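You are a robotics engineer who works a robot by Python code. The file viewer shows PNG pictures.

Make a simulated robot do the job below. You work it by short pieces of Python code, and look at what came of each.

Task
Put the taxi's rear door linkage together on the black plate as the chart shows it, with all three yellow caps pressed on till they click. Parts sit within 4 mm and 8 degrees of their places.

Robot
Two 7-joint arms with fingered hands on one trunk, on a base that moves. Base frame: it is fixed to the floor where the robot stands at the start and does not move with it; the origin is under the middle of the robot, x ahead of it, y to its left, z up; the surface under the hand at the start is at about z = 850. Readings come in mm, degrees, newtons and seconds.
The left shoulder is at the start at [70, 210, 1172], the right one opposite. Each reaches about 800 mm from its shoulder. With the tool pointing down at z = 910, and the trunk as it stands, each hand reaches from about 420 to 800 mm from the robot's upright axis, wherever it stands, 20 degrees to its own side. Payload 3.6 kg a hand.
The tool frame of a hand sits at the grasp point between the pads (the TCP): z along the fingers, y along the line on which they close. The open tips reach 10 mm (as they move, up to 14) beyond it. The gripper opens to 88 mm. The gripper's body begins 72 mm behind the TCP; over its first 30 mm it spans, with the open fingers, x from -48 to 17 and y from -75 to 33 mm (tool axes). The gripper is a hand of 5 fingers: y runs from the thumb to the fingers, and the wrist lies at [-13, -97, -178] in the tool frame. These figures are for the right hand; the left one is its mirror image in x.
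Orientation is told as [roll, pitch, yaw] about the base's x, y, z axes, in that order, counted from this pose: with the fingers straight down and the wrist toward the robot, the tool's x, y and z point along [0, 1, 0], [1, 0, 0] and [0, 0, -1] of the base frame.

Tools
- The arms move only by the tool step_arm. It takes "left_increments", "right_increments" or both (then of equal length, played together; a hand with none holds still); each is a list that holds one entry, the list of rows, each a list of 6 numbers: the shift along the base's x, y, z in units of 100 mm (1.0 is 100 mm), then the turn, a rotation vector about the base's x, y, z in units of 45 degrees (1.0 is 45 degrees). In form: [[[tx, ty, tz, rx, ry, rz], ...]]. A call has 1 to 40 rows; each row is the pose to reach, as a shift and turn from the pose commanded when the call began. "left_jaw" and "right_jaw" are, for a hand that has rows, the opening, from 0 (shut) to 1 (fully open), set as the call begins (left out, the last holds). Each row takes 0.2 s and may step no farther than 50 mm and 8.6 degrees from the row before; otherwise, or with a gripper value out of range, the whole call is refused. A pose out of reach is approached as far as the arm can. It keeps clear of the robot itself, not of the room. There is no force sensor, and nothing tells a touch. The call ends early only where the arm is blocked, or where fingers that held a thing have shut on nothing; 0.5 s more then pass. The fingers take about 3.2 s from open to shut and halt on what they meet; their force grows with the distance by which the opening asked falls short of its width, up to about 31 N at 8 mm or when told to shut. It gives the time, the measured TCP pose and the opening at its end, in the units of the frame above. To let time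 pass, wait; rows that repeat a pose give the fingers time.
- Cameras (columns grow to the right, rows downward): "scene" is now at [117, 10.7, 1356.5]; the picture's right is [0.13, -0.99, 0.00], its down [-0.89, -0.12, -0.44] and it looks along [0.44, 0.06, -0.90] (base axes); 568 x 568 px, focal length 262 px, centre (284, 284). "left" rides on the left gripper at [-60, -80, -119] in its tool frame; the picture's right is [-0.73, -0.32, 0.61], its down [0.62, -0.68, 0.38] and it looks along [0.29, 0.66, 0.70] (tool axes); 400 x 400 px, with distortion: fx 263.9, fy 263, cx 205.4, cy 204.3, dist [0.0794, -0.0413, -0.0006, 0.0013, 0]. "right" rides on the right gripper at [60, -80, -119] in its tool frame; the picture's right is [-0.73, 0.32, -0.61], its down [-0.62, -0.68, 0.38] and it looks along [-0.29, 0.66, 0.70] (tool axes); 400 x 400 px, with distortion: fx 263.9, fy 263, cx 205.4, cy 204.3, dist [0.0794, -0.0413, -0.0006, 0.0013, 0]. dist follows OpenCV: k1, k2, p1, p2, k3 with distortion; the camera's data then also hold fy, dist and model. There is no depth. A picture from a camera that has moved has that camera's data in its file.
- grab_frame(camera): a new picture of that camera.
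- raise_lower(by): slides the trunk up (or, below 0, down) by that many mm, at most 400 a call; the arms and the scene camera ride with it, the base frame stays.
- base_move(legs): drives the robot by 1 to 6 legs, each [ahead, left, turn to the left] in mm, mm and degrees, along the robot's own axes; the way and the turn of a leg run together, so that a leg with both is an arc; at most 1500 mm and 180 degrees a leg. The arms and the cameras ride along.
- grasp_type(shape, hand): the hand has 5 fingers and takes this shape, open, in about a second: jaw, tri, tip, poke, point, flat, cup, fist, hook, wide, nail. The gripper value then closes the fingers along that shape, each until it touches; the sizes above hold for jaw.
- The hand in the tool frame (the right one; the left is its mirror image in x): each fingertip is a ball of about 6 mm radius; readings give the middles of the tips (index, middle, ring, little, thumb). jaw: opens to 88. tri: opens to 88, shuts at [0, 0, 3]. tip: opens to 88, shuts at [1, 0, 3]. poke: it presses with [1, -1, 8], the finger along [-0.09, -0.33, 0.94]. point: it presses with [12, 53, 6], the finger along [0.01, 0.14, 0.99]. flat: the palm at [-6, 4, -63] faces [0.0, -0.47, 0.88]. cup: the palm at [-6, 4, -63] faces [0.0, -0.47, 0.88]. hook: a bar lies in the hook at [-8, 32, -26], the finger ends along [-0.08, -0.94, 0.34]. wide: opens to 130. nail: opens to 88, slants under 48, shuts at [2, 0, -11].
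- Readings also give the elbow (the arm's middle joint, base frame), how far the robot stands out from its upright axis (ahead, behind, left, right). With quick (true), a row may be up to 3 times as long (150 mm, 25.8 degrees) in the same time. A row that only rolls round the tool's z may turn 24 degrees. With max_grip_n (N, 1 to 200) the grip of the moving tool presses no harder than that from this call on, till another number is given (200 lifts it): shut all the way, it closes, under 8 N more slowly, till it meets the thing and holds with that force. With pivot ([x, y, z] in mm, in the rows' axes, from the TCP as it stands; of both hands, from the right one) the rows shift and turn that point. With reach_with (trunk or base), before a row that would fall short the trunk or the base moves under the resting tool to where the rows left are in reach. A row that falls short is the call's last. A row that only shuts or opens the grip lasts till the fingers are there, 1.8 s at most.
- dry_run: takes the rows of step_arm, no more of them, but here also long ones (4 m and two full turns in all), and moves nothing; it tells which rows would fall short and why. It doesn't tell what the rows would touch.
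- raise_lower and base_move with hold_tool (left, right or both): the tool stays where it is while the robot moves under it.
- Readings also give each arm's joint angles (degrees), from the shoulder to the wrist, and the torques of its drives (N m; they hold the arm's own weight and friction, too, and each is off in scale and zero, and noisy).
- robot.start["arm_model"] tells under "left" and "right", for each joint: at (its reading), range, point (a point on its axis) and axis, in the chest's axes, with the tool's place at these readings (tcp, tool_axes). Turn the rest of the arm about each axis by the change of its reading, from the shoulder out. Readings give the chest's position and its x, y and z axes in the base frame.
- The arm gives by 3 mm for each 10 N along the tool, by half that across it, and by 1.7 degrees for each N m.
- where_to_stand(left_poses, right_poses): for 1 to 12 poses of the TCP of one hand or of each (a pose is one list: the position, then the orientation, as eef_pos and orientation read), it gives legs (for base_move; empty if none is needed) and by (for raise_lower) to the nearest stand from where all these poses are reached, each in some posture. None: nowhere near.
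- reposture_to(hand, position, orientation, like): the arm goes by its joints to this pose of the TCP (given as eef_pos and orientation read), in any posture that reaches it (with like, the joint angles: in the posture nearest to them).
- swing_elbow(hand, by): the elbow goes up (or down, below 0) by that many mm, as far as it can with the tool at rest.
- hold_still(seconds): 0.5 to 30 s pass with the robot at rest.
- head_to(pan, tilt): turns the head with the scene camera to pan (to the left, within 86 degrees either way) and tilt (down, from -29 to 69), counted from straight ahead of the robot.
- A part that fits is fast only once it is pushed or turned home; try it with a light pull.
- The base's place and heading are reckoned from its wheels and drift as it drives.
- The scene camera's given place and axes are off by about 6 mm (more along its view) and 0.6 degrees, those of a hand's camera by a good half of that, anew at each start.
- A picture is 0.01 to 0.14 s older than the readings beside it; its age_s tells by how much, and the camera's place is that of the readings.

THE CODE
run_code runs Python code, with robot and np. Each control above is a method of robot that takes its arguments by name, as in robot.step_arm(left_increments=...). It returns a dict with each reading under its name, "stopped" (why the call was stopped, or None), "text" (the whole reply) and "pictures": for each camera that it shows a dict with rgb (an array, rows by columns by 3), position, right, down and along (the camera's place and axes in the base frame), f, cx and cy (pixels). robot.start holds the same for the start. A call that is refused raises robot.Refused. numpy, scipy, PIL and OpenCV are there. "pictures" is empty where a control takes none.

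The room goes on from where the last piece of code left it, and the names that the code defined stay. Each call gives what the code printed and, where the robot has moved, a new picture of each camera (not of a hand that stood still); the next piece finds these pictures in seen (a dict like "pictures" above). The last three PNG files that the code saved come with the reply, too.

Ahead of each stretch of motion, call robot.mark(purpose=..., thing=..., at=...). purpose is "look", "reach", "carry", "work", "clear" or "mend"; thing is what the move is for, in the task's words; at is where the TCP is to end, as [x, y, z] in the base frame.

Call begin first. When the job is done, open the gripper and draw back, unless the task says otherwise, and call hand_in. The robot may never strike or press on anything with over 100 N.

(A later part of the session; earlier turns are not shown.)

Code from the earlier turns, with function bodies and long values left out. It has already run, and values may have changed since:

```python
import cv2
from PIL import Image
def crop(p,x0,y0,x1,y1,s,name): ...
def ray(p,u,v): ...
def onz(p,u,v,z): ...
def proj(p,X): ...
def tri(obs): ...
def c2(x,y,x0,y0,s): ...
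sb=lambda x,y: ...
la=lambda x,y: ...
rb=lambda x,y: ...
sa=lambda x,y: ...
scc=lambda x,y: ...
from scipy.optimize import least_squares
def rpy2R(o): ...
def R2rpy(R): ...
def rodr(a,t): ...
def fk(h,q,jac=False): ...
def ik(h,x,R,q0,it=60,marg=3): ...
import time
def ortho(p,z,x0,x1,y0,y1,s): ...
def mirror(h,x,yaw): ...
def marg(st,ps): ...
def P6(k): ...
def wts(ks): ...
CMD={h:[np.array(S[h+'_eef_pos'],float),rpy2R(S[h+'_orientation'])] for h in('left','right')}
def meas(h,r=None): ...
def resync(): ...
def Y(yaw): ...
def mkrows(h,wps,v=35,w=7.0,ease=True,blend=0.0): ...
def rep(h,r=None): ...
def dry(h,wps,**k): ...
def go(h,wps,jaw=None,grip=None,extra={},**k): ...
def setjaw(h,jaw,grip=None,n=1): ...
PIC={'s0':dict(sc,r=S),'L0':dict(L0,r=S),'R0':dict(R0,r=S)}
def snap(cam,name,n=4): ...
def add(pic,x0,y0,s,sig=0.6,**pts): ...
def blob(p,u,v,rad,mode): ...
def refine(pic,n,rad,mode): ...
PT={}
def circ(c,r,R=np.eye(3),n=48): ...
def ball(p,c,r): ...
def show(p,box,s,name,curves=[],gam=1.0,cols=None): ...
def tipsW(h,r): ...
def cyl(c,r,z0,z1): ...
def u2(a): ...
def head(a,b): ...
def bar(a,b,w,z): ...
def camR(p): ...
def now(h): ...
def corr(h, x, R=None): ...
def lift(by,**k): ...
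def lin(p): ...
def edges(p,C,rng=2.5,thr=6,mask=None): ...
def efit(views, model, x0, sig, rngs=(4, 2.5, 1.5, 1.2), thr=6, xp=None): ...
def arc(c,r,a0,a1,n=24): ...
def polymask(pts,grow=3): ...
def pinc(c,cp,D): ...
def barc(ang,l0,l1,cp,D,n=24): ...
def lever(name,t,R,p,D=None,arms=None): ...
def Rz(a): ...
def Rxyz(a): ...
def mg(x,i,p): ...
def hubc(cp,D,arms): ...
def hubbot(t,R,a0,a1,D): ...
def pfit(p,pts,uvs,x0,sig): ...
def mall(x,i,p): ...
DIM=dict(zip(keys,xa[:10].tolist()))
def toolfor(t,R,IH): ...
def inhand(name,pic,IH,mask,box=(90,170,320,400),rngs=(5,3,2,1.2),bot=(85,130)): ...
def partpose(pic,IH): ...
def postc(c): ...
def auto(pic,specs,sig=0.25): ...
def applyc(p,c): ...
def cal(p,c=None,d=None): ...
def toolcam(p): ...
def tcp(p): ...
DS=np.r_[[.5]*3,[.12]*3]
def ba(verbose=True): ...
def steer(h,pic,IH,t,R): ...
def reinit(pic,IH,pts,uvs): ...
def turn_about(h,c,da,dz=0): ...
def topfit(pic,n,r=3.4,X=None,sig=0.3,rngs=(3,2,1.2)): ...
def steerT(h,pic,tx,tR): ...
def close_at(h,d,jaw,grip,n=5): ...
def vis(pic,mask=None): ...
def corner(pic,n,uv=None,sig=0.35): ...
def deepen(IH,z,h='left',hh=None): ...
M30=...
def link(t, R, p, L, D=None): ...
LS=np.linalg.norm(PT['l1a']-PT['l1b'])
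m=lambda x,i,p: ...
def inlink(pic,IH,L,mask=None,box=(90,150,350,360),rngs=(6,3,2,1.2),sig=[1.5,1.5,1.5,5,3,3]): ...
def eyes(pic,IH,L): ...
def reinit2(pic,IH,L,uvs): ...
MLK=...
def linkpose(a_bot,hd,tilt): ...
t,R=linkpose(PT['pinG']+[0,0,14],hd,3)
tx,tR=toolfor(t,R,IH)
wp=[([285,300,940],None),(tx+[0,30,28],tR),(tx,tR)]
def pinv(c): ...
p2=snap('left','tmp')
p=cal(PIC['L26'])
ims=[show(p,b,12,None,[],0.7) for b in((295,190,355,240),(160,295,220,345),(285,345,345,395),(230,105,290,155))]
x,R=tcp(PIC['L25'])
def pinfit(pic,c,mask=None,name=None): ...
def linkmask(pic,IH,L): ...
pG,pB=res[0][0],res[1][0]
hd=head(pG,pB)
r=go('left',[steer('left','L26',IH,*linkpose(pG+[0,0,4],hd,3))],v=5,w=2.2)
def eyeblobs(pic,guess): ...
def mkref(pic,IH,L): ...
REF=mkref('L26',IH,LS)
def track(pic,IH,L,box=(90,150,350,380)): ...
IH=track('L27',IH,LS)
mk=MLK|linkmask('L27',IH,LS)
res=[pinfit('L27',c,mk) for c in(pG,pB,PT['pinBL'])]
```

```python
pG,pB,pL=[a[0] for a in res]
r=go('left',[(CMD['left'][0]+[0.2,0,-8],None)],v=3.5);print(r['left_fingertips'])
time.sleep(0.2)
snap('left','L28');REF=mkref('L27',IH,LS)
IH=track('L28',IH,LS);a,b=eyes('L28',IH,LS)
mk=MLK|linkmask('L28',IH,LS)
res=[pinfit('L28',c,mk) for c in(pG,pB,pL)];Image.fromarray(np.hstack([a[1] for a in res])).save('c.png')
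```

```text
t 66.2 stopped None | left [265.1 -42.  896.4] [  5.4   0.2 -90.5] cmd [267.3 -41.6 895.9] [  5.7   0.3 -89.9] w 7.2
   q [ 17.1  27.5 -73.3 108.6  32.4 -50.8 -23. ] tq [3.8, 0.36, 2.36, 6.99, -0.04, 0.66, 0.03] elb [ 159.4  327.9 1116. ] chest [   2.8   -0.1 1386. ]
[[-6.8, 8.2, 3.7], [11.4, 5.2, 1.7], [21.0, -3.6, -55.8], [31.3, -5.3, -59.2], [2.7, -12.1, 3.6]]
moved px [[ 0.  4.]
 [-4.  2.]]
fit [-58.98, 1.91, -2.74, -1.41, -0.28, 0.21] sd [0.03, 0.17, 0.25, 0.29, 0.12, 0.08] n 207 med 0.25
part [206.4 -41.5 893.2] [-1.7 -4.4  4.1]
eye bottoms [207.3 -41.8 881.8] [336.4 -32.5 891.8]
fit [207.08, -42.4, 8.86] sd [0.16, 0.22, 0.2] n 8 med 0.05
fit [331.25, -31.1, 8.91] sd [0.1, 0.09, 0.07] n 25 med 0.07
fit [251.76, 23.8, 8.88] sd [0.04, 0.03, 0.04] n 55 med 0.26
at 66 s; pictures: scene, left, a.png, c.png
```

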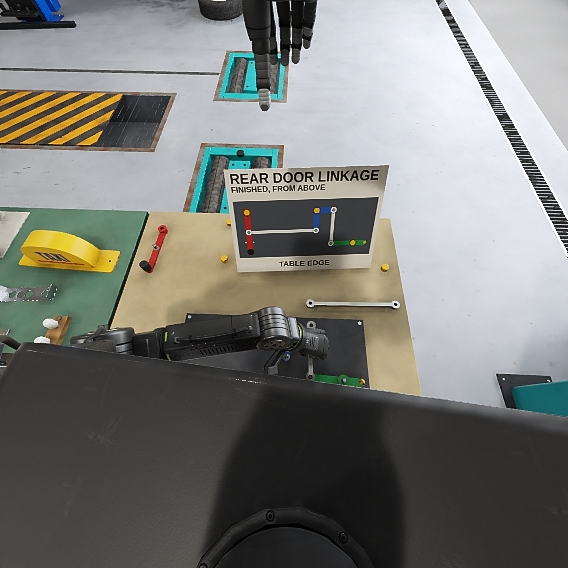

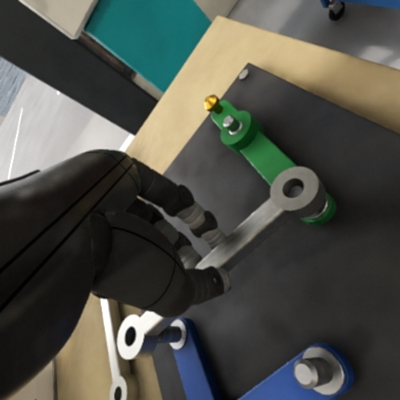

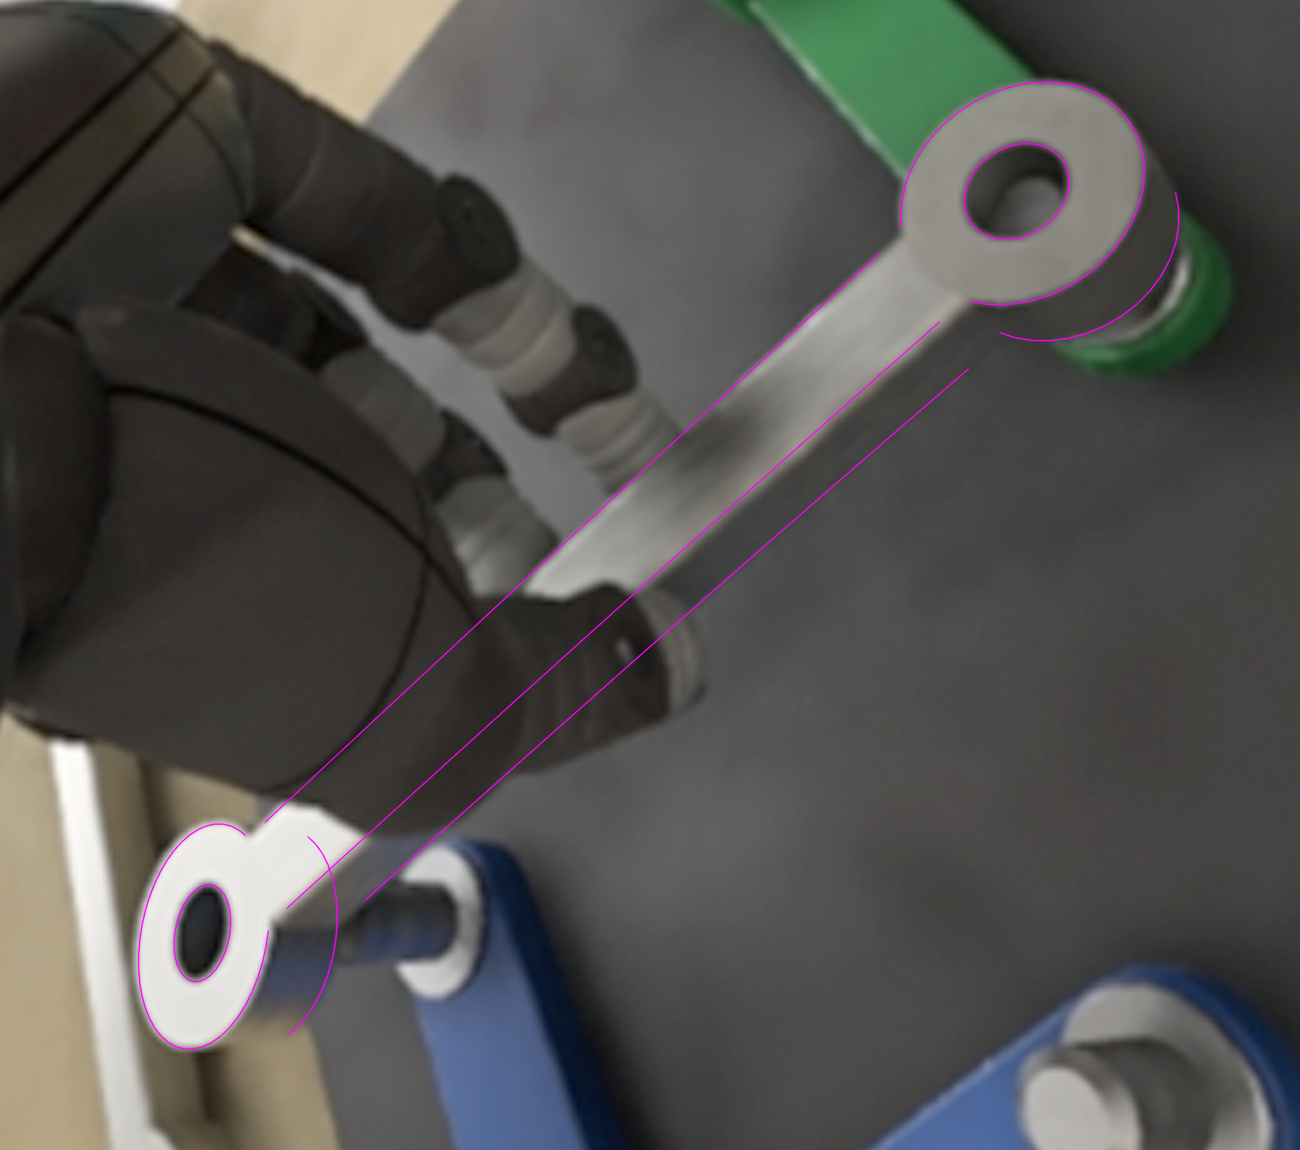

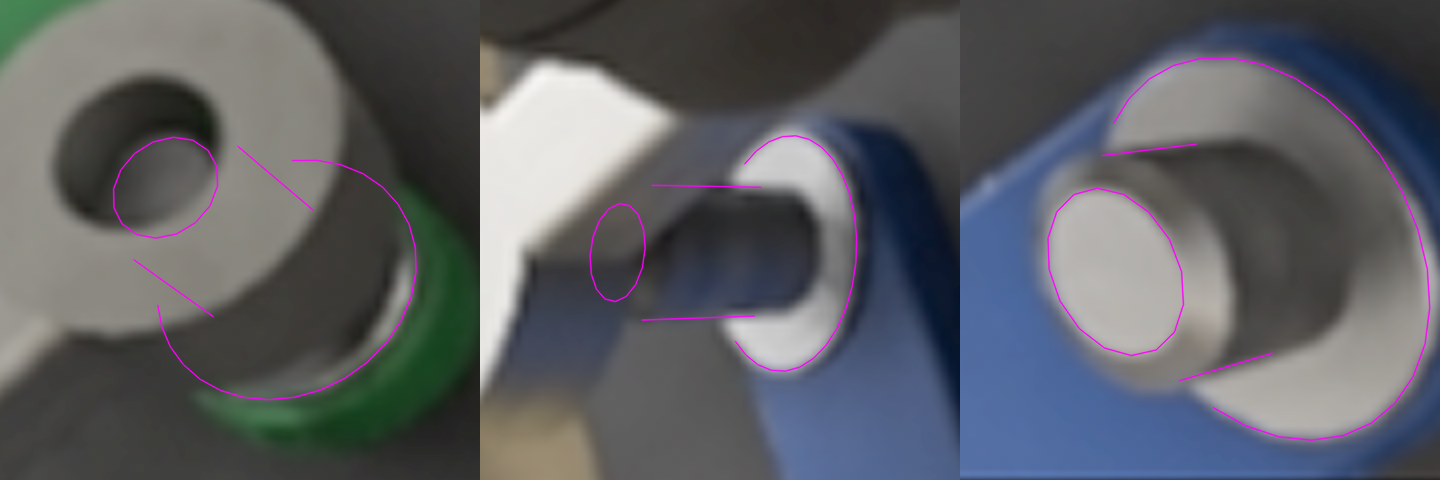

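```python
pG,pB,pL=[a[0] for a in res]
a2=np.array([202.1,-42.4,882.0]);hd=head(a2,pB)
w=steer('left','L28',IH,*linkpose(a2,hd,3.2));print(w[0]-CMD['left'][0],R2rpy(w[1]))
r=go('left',[w],v=2.5,w=1);print(r['left_fingertips'])
time.sleep(0.2)
snap('left','L29');REF=mkref('L28',IH,LS)
IH=track('L29',IH,LS);a,b=eyes('L29',IH,LS)
mk=MLK|linkmask('L29',IH,LS)
res=[pinfit('L29',c,mk) for c in(np.r_[a[:2],887],pB,pL)];Image.fromarray(np.hstack([a[1] for a in res])).save('c.png')
```

```text
[-4.9  0.  -1.1] [  4.4   1.9 -88.9]
t 68.3 stopped None | left [260.6 -40.7 894.9] [  4.2   1.5 -89.5] cmd [262.4 -41.6 894.8] [  4.4   1.9 -88.9] w 5.9
   q [ 16.5  26.9 -73.1 108.7  31.4 -52.8 -21.1] tq [3.8, 1.24, 2.26, 6.29, 0.1, 0.52, -0.05] elb [ 158.4  323.2 1113.6] chest [   2.6   -0.4 1386. ]
[[-6.3, 8.0, 3.8], [8.8, 6.7, 3.5], [21.0, -3.6, -55.8], [31.3, -5.3, -59.2], [2.2, -11.5, 1.6]]
moved px [[ 0.  2.]
 [-1. -4.]]
fit [-58.26, 1.88, -1.73, 4.05, -0.2, 0.23] sd [0.03, 0.18, 0.27, 0.3, 0.13, 0.08] n 182 med 0.19
part [202.4 -42.8 889.9] [ 4.  -3.6  3.9]
eye bottoms [203.  -41.9 878.5] [332.3 -33.2 886.6]
fit [202.68, -42.13, 8.89] sd [0.41, 0.22, 0.2] n 4 med 0.10
fit [329.2, -31.13, 8.87] sd [0.11, 0.11, 0.09] n 20 med 0.08
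fit [251.04, 23.09, 8.91] sd [0.05, 0.03, 0.05] n 53 med 0.22
at 68 s; pictures: scene, left, a.png, c.png
```

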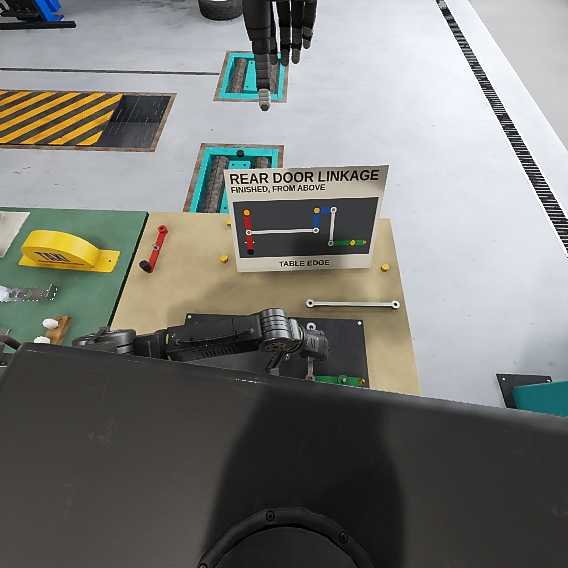

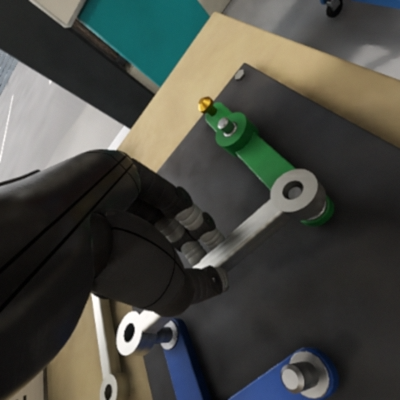

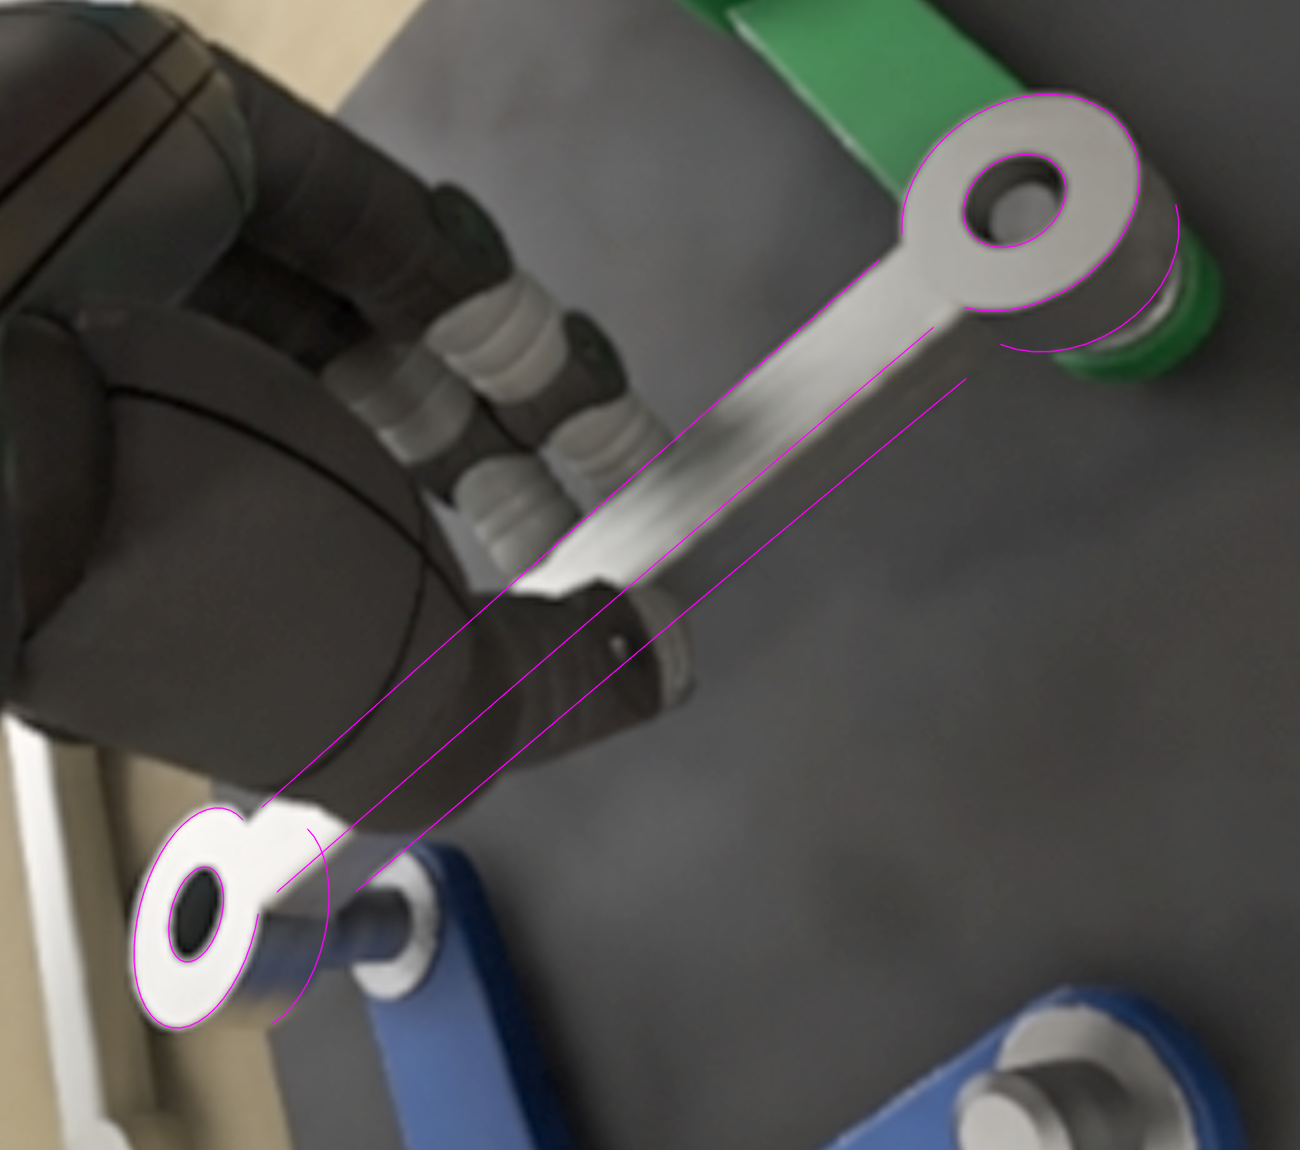

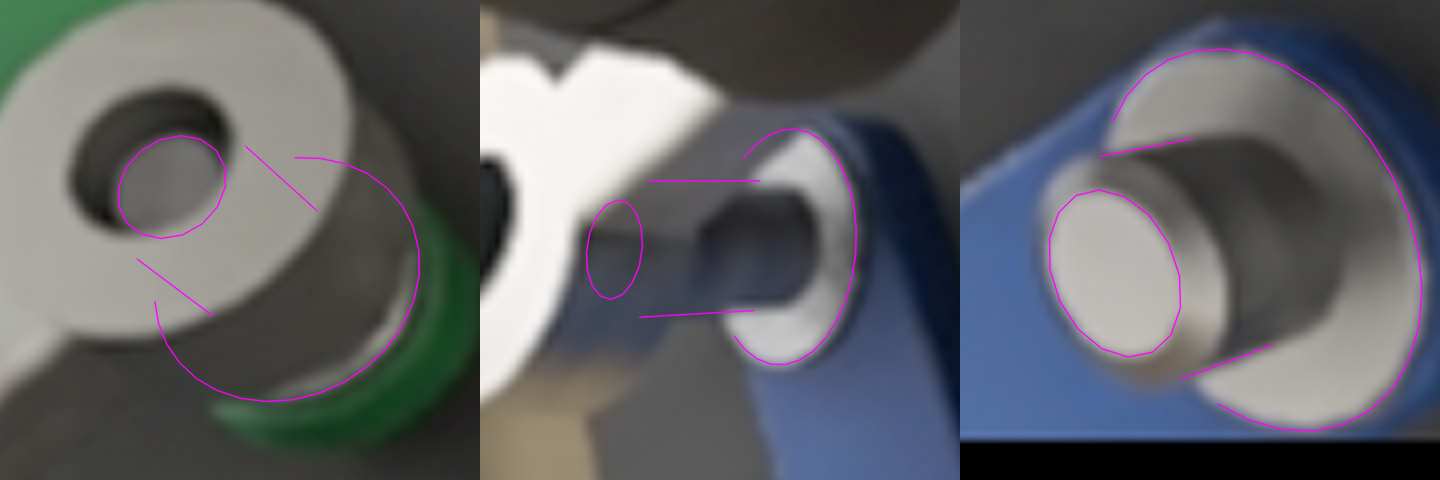

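```python
def loc(pic,obs):
    # obs: [(X,u,v,sig)]
    P=np.array([o[0] for o in obs]);U=np.array([o[1:3] for o in obs]);sg=np.array([o[3] for o in obs])[:,None]
    f=lambda d:np.r_[((proj(cal(PIC[pic],None,d),P)-U)/sg).ravel(),d/PIC[pic].get('DS',DS*1.3)]
    o=least_squares(f,np.zeros(6),loss='soft_l1',f_scale=2);PIC[pic]['D']=o.x;print('D',o.x.round(2).tolist(),'res',(o.fun[:-6].reshape(-1,2)*sg).round(1).tolist())
def bl(pic,n,rad,mode,sig=0.25,uv=None):
    p=cal(PIC[pic]);u,v=proj(p,PT[n])[0] if uv is None else uv
    for _ in range(2): u,v,d,t=blob(p,u,v,rad,mode)
    if t: print(n,'BAD');return []
    return [(PT[n],u,v,sig)]
def wash(pic,ref,c,sig=0.25):
    u,v=proj(cal(PIC[pic]),c-[0,0,15])[0];return [(np.array(ref)-[0,0,15],u,v,sig)]
BS=np.array([330.1,-31.9,887.06]);BL=np.array([250.78,22.83,887.1])
p=cal(PIC['L29'])
obs=bl('L29','l2a',11,'d')+bl('L29','boltNR',8,'b',0.5)+wash('L29',BS,res[1][0])+wash('L29',BL,res[2][0])
mh=lambda x,i,p:[circ(np.r_[x,877.3],14,n=60)]
xh=efit([(p,None)],mh,[209.9,-127.8],[3,3]);obs+=[(np.r_[209.9,-127.8,877.3],)+tuple(proj(p,np.r_[xh,877.3])[0])+(0.6,)]
loc('L29',obs)
a,b=eyes('L29',IH,LS)
res=[pinfit('L29',c,mk) for c in(BS,BL)]
s=cal(snap('scene','s29'));t,R=partpose('L29',IH)
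show(s,(270,300,370,400),10,'b.png',link(t,R,s,LS)[:4]+[circ(PT[n],4) for n in('l2a','postC','boltFR')])
```

```text
l2a BAD
boltNR BAD
fit [210.32, -126.2] sd [0.05, 0.07] n 56 med 0.07
D [0.03, -0.81, -0.89, 0.01, -0.15, -0.01] res [[-0.3, 0.0], [0.1, -0.1], [0.1, -0.1]]
part [201.8 -43.  890.9] [ 3.9 -3.7  3.9]
eye bottoms [202.5 -42.1 879.5] [331.7 -33.3 887.8]
fit [329.83, -31.74, 8.89] sd [0.11, 0.11, 0.09] n 21 med 0.14
fit [250.89, 22.84, 9.0] sd [0.04, 0.03, 0.05] n 53 med 0.29
part [201.8 -43.  890.9] [ 3.9 -3.7  3.9]
at 68 s; pictures: b.png
```

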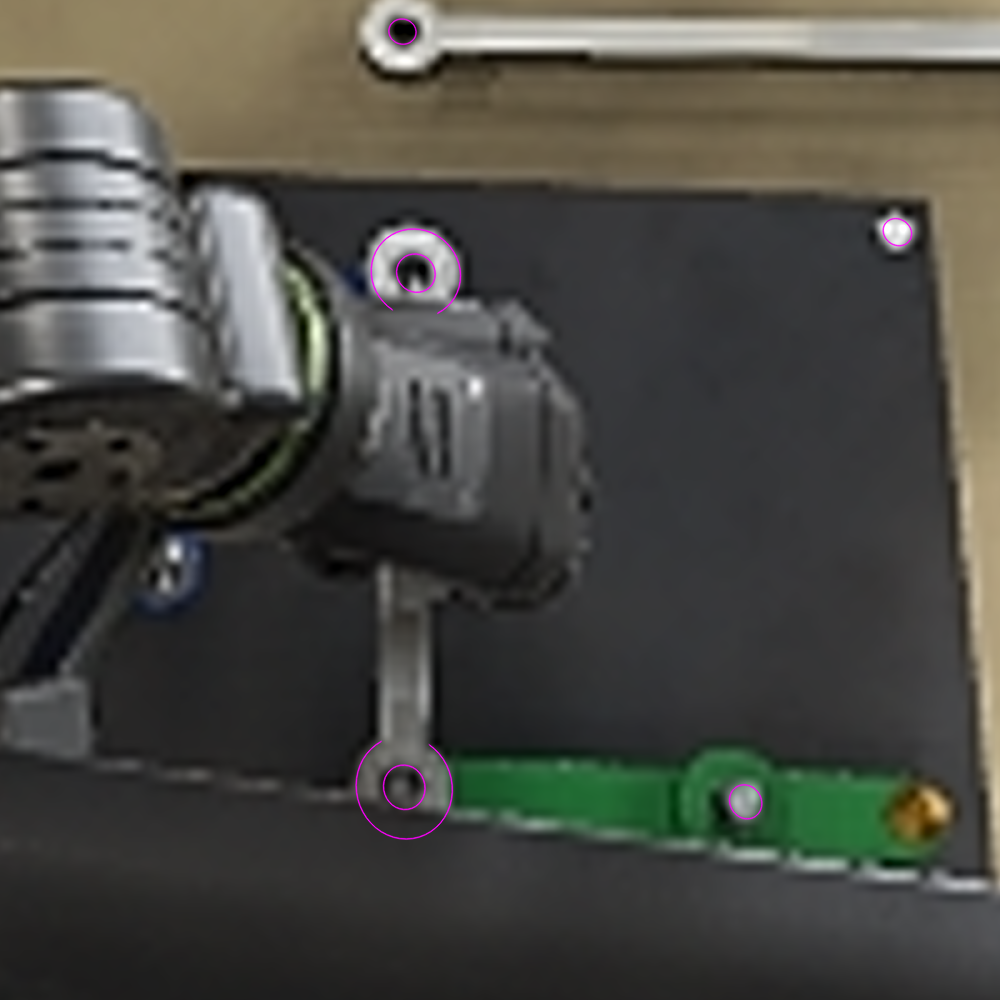

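```python
a2=np.array([200.9,-42.4,879.8]);hd=head(a2,BS)
t1,R1=linkpose(a2,hd,3.5);t2,R2_=linkpose(a2+[-0.1,0,-0.5],hd,0.3)
R1=R1@Rxyz([1,0,0]);R2_=R2_@Rxyz([1,0,0])
w1=steer('left','L29',IH,t1,R1);w2=steer('left','L29',IH,t2,R2_);print(w1[0]-CMD['left'][0],w2[0]-CMD['left'][0],R2rpy(w2[1]))
r=go('left',[w1,w2],v=1.5,w=1.2,ease=False);print(r['left_fingertips'])
time.sleep(0.2)
snap('left','L30');REF=mkref('L29',IH,LS)
IH=track('L30',IH,LS);a,b=eyes('L30',IH,LS)
mk=MLK|linkmask('L30',IH,LS)
res=[pinfit('L30',c,mk) for c in(BS,BL)];Image.fromarray(np.hstack([a[1] for a in res])).save('c.png')
```

```text
[-1.6  1.2  0.2] [-1.   1.3 -3.5] [  1.2  -1.2 -88.3]
t 70.0 stopped None | left [260.5 -37.9 891.8] [  1.   -1.6 -88.9] cmd [261.4 -40.3 891.3] [  1.2  -1.2 -88.3] w 5.9
   q [ 17.1  28.4 -72.9 107.2  38.  -48.6 -23.6] tq [3.96, 1.63, 2.35, 4.73, 0.05, 0.21, -0.04] elb [ 161.9  332.7 1120. ] chest [   2.3   -0.3 1386.1]
[[-5.6, 9.2, 3.7], [7.6, 7.4, 2.8], [21.0, -3.6, -55.8], [31.3, -5.3, -59.2], [0.9, -11.7, 1.7]]
moved px [[ 4.  2.]
 [-7.  0.]]
fit [-58.74, 2.96, 3.54, -1.04, -2.03, 1.44] sd [0.04, 0.18, 0.28, 0.3, 0.14, 0.1] n 192 med 0.29
part [200.  -41.4 886.7] [-0.  -5.4  5.5]
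eye bottoms [201.1 -41.3 875.2] [329.7 -28.8 887.4]
fit [330.09, -30.22, 8.85] sd [0.11, 0.14, 0.11] n 16 med 0.08
fit [250.61, 24.05, 8.84] sd [0.04, 0.04, 0.05] n 33 med 0.20
at 70 s; pictures: scene, left, a.png, c.png
```

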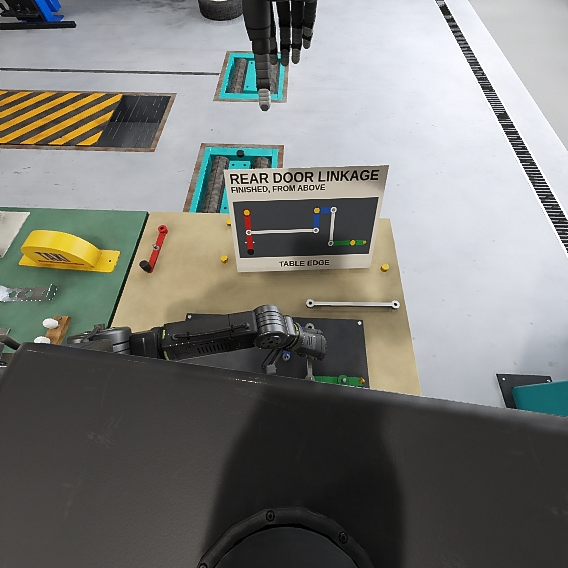

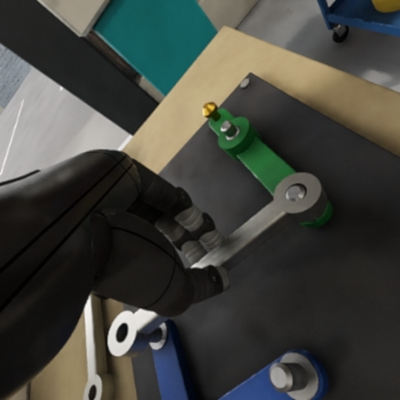

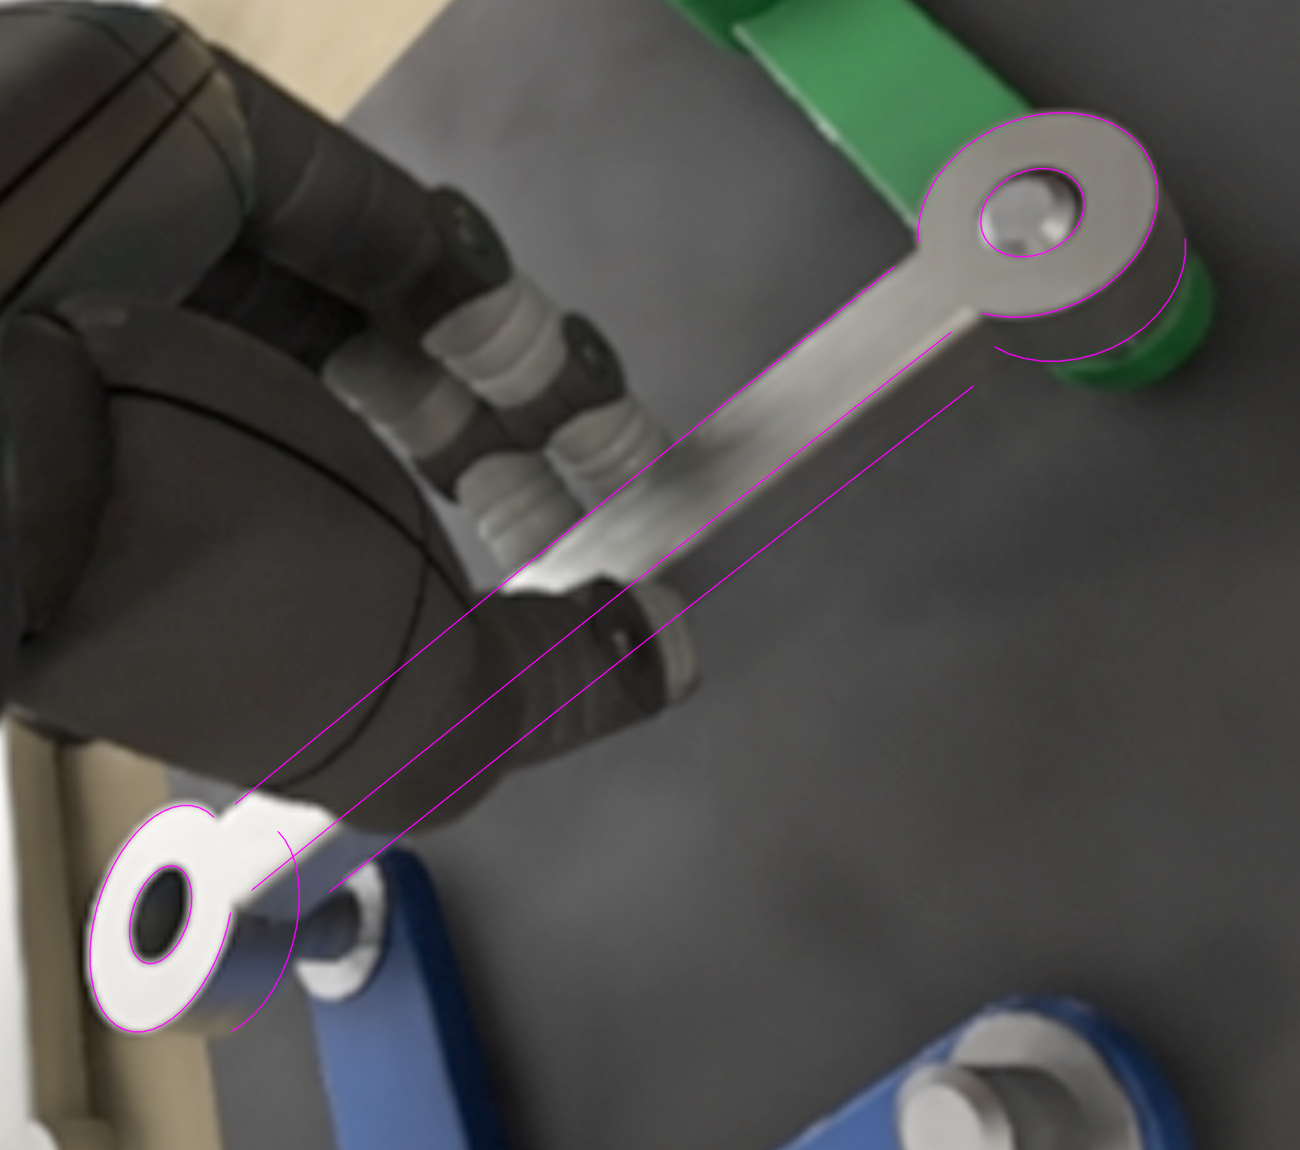

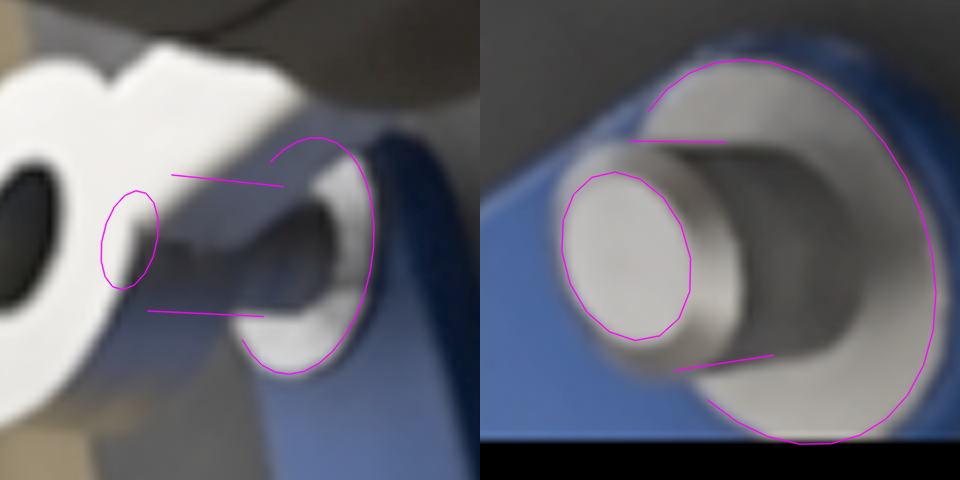

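```python
w=turn_about('left',a,-1.1,0);w=(w[0]+[0.2,0,0],w[1])
r=go('left',[w],v=0.7,w=0.6,ease=False);print(r['left_fingertips'])
time.sleep(0.2)
snap('left','L31');REF=mkref('L30',IH,LS)
IH=track('L31',IH,LS);a,b=eyes('L31',IH,LS)
mk=MLK|linkmask('L31',IH,LS)
res=[pinfit('L31',c,mk) for c in(BS,BL)]
```

```text
t 70.8 stopped None | left [261.9 -40.4 891.2] [  1.   -1.6 -89.9] cmd [261.6 -41.5 891.3] [  1.2  -1.2 -89.4] w 5.0
   q [ 17.9  28.2 -73.3 106.5  39.4 -48.4 -24.9] tq [4.24, 0.62, 2.39, 6.24, 0.08, 0.41, -0.03] elb [ 164.8  330.6 1120.7] chest [   2.8   -0.2 1386. ]
[[-6.5, 7.8, 3.4], [5.7, 8.0, 2.4], [21.0, -3.6, -55.8], [31.3, -5.3, -59.2], [0.4, -11.4, 2.8]]
moved px [[-3. -6.]
 [12.  1.]]
fit [-59.6, 2.58, -3.61, 0.86, 2.55, -1.32] sd [0.03, 0.16, 0.24, 0.26, 0.11, 0.08] n 205 med 0.20
part [202.2 -40.9 893. ] [0.6 1.6 4.6]
eye bottoms [201.9 -40.8 881.5] [331.2 -30.4 877.8]
fit [331.05, -30.99, 8.89] sd [0.44, 0.32, 0.2] n 6 med 0.19
fit [250.75, 23.13, 8.86] sd [0.08, 0.05, 0.05] n 22 med 0.29
at 71 s; pictures: scene, a.png
```

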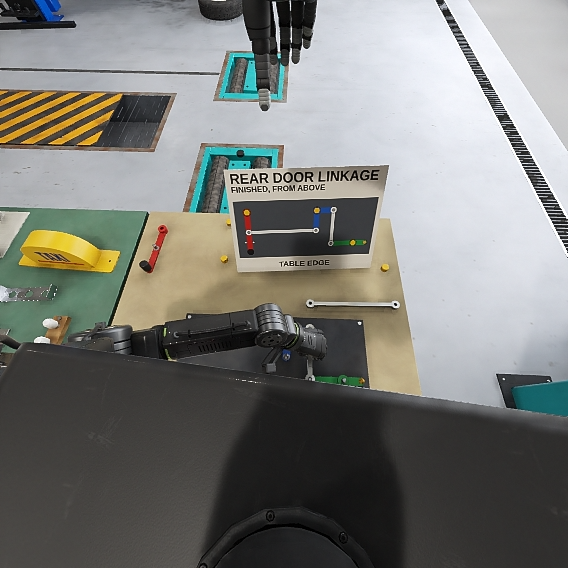

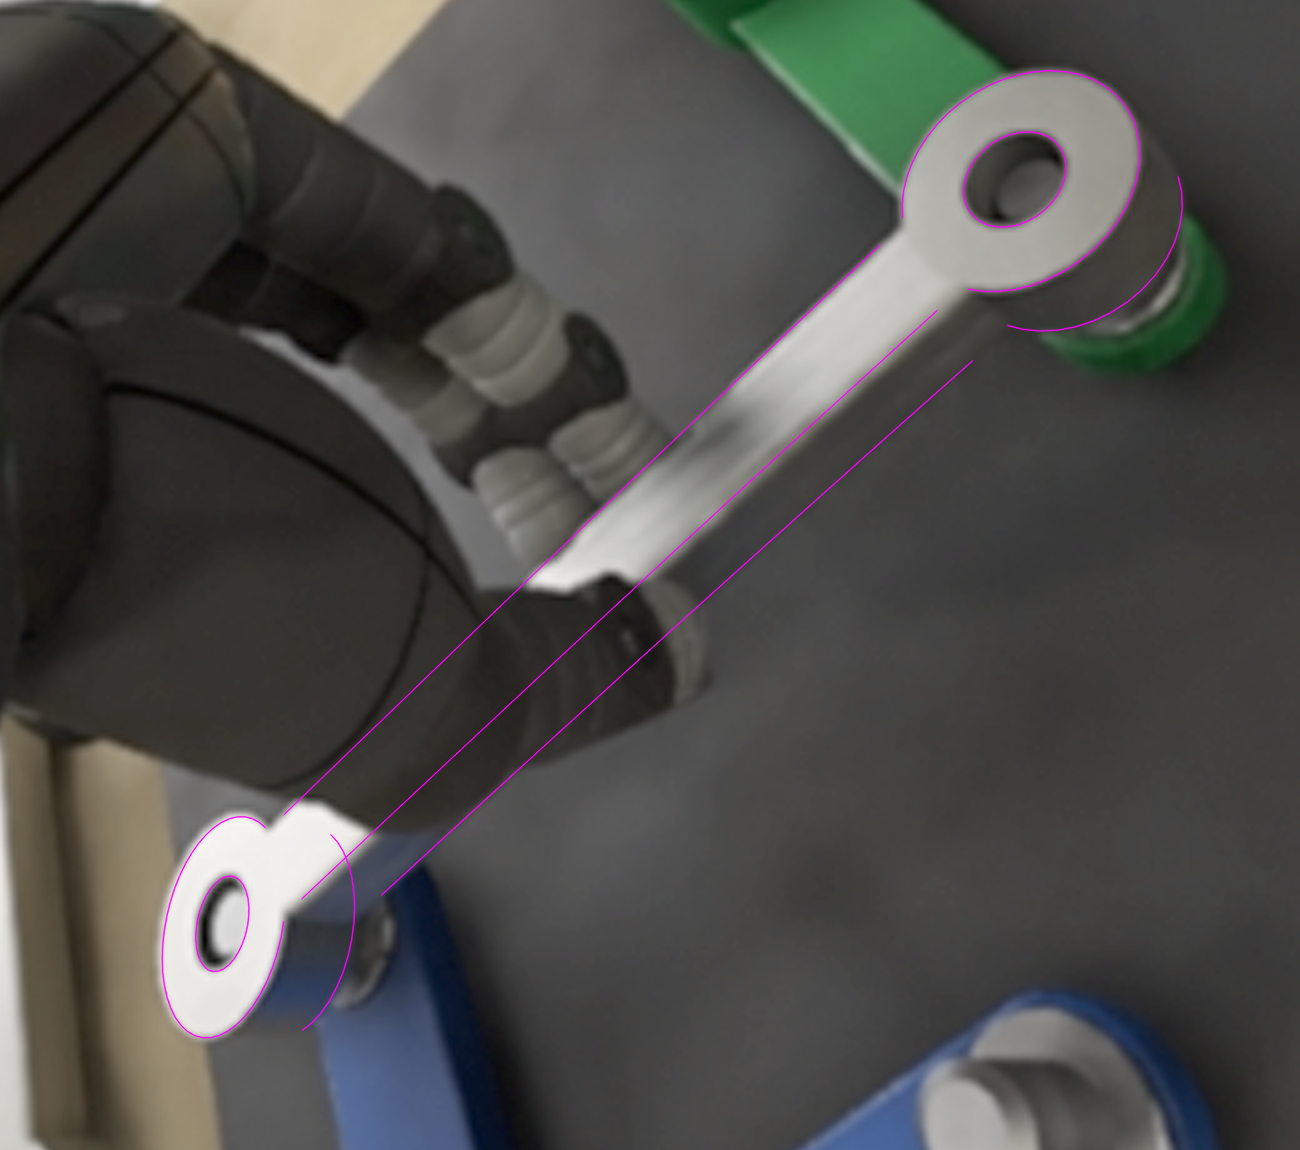

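```python
c,Rc=CMD['left']
r=go('left',[(c+[0.9,0,-9.8],Rxyz([0,-1.3,0])@Rc)],v=3.5)
robot.mark(purpose='clear',thing='short link',at=[262,-38,935])
r=setjaw('left',30)
snap('left','L32')
r=go('left',[([263,-39,935],None)],v=22)
time.sleep(0.3);p=cal(snap('left','L33'));s=snap('scene','s33')
show(p,(120,60,400,400),4,'a.png',[],0.7)
```

```text
t 72.1 stopped None | left [260.9 -39.4 881.6] [  2.3  -1.6 -90. ] cmd [262.5 -41.5 881.5] [  2.5  -1.2 -89.4] w 6.3
   q [ 17.1  27.8 -73.7 105.1  37.7 -46.9 -25.5] tq [3.56, 0.39, 2.31, 6.56, 0.05, 0.56, 0.08] elb [ 161.7  328.5 1117.9] chest [   2.7   -0.1 1386. ]
t 73.7 stopped None | left [260.8 -39.7 881.9] [  2.1  -1.4 -90. ] cmd [262.5 -41.5 881.5] [  2.5  -1.2 -89.4] w 28.8
   q [ 17.1  27.8 -73.6 105.1  37.7 -46.9 -25.4] tq [3.72, 1.19, 2.36, 6.46, 0.07, 0.46, -0.01] elb [ 163.7  328.6 1116.5] chest [   2.7   -0.1 1386. ]
   tips [[-7.3, 21.0, 2.8], [7.1, 20.7, 3.1], [22.0, -5.8, -47.1], [30.4, -6.3, -53.3], [-0.1, -22.5, 3.3]]
t 75.2 stopped None | left [261.5 -36.5 935.1] [  2.2  -1.5 -90. ] cmd [263. -39. 935.] [  2.5  -1.2 -89.4] w 28.4
   q [ 18.8  30.1 -71.7 115.5  37.5 -54.8 -20.5] tq [4.31, 1.67, 2.39, 6.55, 0.13, 0.42, 0.02] elb [ 170.2  341.4 1123.6] chest [   2.7   -0.1 1386. ]
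at 75 s; pictures: scene, left, a.png
```

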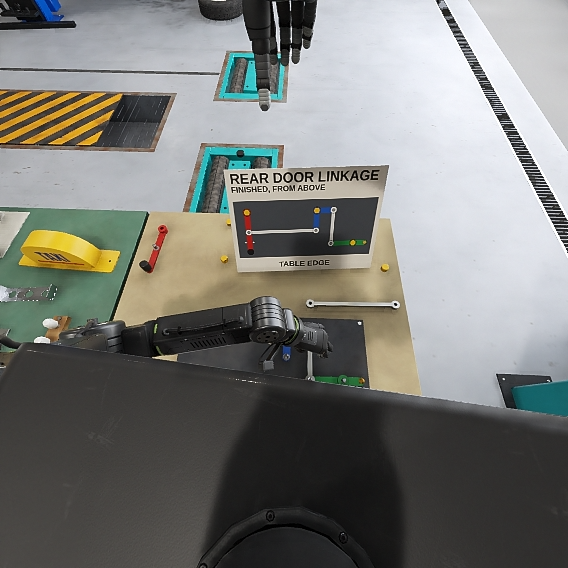

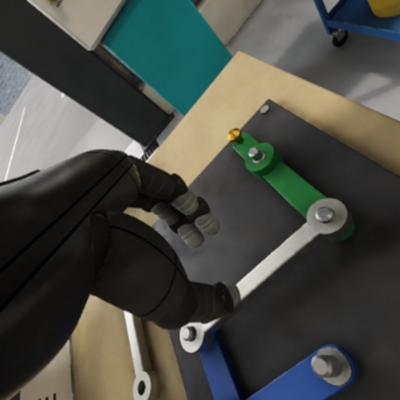

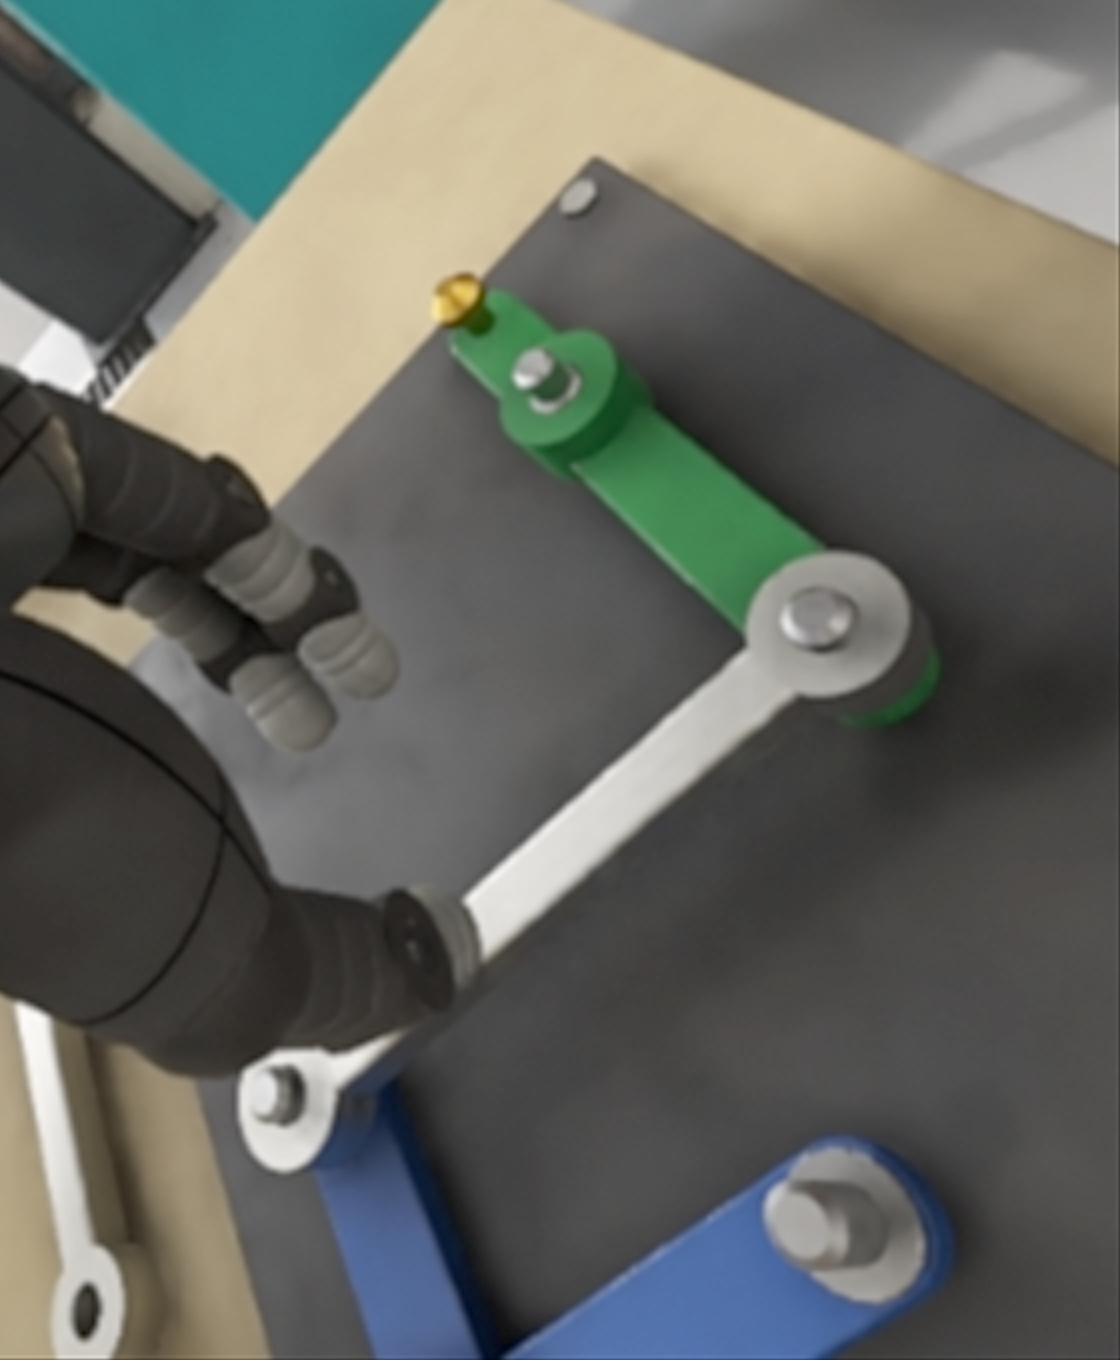

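```python
for k in('L32','L33'):
    p=cal(PIC[k])
    obs=bl(k,'l2a',12,'d')
    xh=efit([(p,None)],mh,[209.9,-127.8],[3,3]);obs+=[(np.r_[209.9,-127.8,877.3],)+tuple(proj(p,np.r_[xh,877.3])[0])+(0.6,)]
    if k=='L33': obs+=[(PT['boltNR'],)+c2(577,196,120,60,4)+(0.4,),(PT['postC'],)+c2(533,366,120,60,4)+(0.4,)]
    loc(k,obs)
views=[(cal(PIC[k]),M30) for k in('L32','L33')]
def m(x,i,p):
    C=link(x[:3],Rxyz(x[3:]),p,LS);return [C[1],C[3],C[4],C[5]]
for vv in(views[:1],views[1:]):
    xs=efit(vv,m,[201.5,-42.5,881.5,0,0,4.8],[2,2,3,1,2,2]);print(xs[:3]+Rxyz(xs[3:])@[LS,0,0])
p=views[1][0];print([onz(p,*c2(x,y,120,60,4),887.1) for x,y in((812,613),(270,1096),(796,1224))])
show(views[0][0],(90,150,350,390),5,'a.png',[],0.7)
seeds=[np.array(q) for q in([4,23,-3,79,8,-48,26],[17,28,-73,105,37,-47,-25],[-5,-2,-76,89,-41,-80,65],[12,70,-61,82,124,-45,-116],[43,2,52,43,-68,-60,70],[-20,-10,0,100,-40,-70,100])]
Q={'rT':('left',222,270,870,95),'rT+':('left',222,270,915,95),'c1':('left',531,260,861,10),'cA':('left',303,277,895,-40),'lPL':('left',415,-26,861,-20),'lPR':('right',443,-275,861,25),'lTL':('left',228,270,900,-21),'lTR':('right',251,23,900,24),'c2':('right',567,-248,861,0),'cC':('right',210,-128,895,50)}
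print(' '*24,' '.join('%4s'%k for k in Q))
for cz in(1280,1340,1390):
    for bx,by in((-80,0),(-80,-50),(-120,0),(-120,-50),(-160,0),(-160,-50),(-200,0)):
        st=(bx,by,0,cz);print('%-24s'%str(st),' '.join('%4d'%marg(st,q) for q in Q.values()))
for cz in(1180,1220,1260,1290):
    print(cz,[round(marg((3,1,0,cz),q)) for q in(('left',680,277,861,-35),('left',680,277,861,-25),('left',327,29,890,-70),('left',327,29,940,-70),('right',567,-248,861,0),('right',210,-128,890,70),('right',210,-128,935,70),('left',536,491,860,92.7),('left',536,491,930,92.7))])
```

```text
l2a BAD
fit [210.52, -127.59] sd [0.06, 0.08] n 56 med 0.20
D [0.16, -0.23, -0.08, 0.05, 0.03, 0.01] res [[0.1, -0.1]]
fit [208.74, -127.61] sd [0.06, 0.08] n 59 med 0.09
D [-0.68, 0.14, -1.15, -0.09, -0.14, -0.05] res [[-0.0, 0.1], [0.1, 0.5], [0.3, -0.3], [-0.5, -0.2]]
fit [200.7, -42.41, 882.4, -0.63, 0.06, 5.47] sd [0.04, 0.25, 0.34, 0.34, 0.16, 0.11] n 116 med 0.23
[329.9 -30.  882.3]
fit [200.15, -42.64, 883.04, -2.45, -0.01, 5.58] sd [0.05, 0.31, 0.59, 0.65, 0.27, 0.14] n 123 med 0.17
[329.3 -30.  883.1]
[array([200.3, -43. , 887.1]), array([329.4, -30. , 887.1]), array([251.3,  23.3, 887.1])]
                           rT  rT+   c1   cA  lPL  lPR  lTL  lTR   c2   cC
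(-80, 0, 0, 1280)           0    0   18   24   13   28    7    4   25    5
(-80, -50, 0, 1280)         0    0   21   30   15   25   12    5   23    6
(-120, 0, 0, 1280)          0    0   23   31   15   28   12    3   32   11
(-120, -50, 0, 1280)        0    0   26   35   15   25   17    3   31   12
(-160, 0, 0, 1280)          0    0   31   29   20   28   19    0    0   18
(-160, -50, 0, 1280)        0    0   34   30   19   27   23    3    0   16
(-200, 0, 0, 1280)          0    0    0   27   21   30   24    5    0   21
(-80, 0, 0, 1340)           0    0   30   34   22   36   17   16   37   16
(-80, -50, 0, 1340)         0    0   32   39   23   33   22   14   33   17
(-120, 0, 0, 1340)          0    0   35   37   24   36   22   14    0   21
(-120, -50, 0, 1340)        0    0   39   40   26   34   27   13    0   22
(-160, 0, 0, 1340)          0    0    0   34   21   37   28   14    0   27
(-160, -50, 0, 1340)        0    0    0   35   27   36   32   14    0   23
(-200, 0, 0, 1340)          0    0    0   32   16   31   31   14    0   27
(-80, 0, 0, 1390)           3    0   35   43   23   43   27   21   18   26
(-80, -50, 0, 1390)         3    0   39   48   29   41   29   20   22   27
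(-120, 0, 0, 1390)          0    0    9   43   21   44   32   21    0   31
(-120, -50, 0, 1390)        3    0    0   45   27   43   36   20    0   31
(-160, 0, 0, 1390)          0    0    0   40   17   35   37   21    0   34
(-160, -50, 0, 1390)        4    0    0   40   23   41   41   21    0   31
(-200, 0, 0, 1390)          0    0    0   38    0    0   37   23    0   34
1180 [19, 20, 7, 4, 18, 0, 0, 12, 9]
1220 [23, 25, 11, 6, 16, 0, 0, 14, 10]
1260 [23, 30, 16, 10, 16, 0, 0, 16, 12]
1290 [0, 24, 19, 14, 20, 0, 0, 18, 14]
at 75 s; pictures: a.png
```

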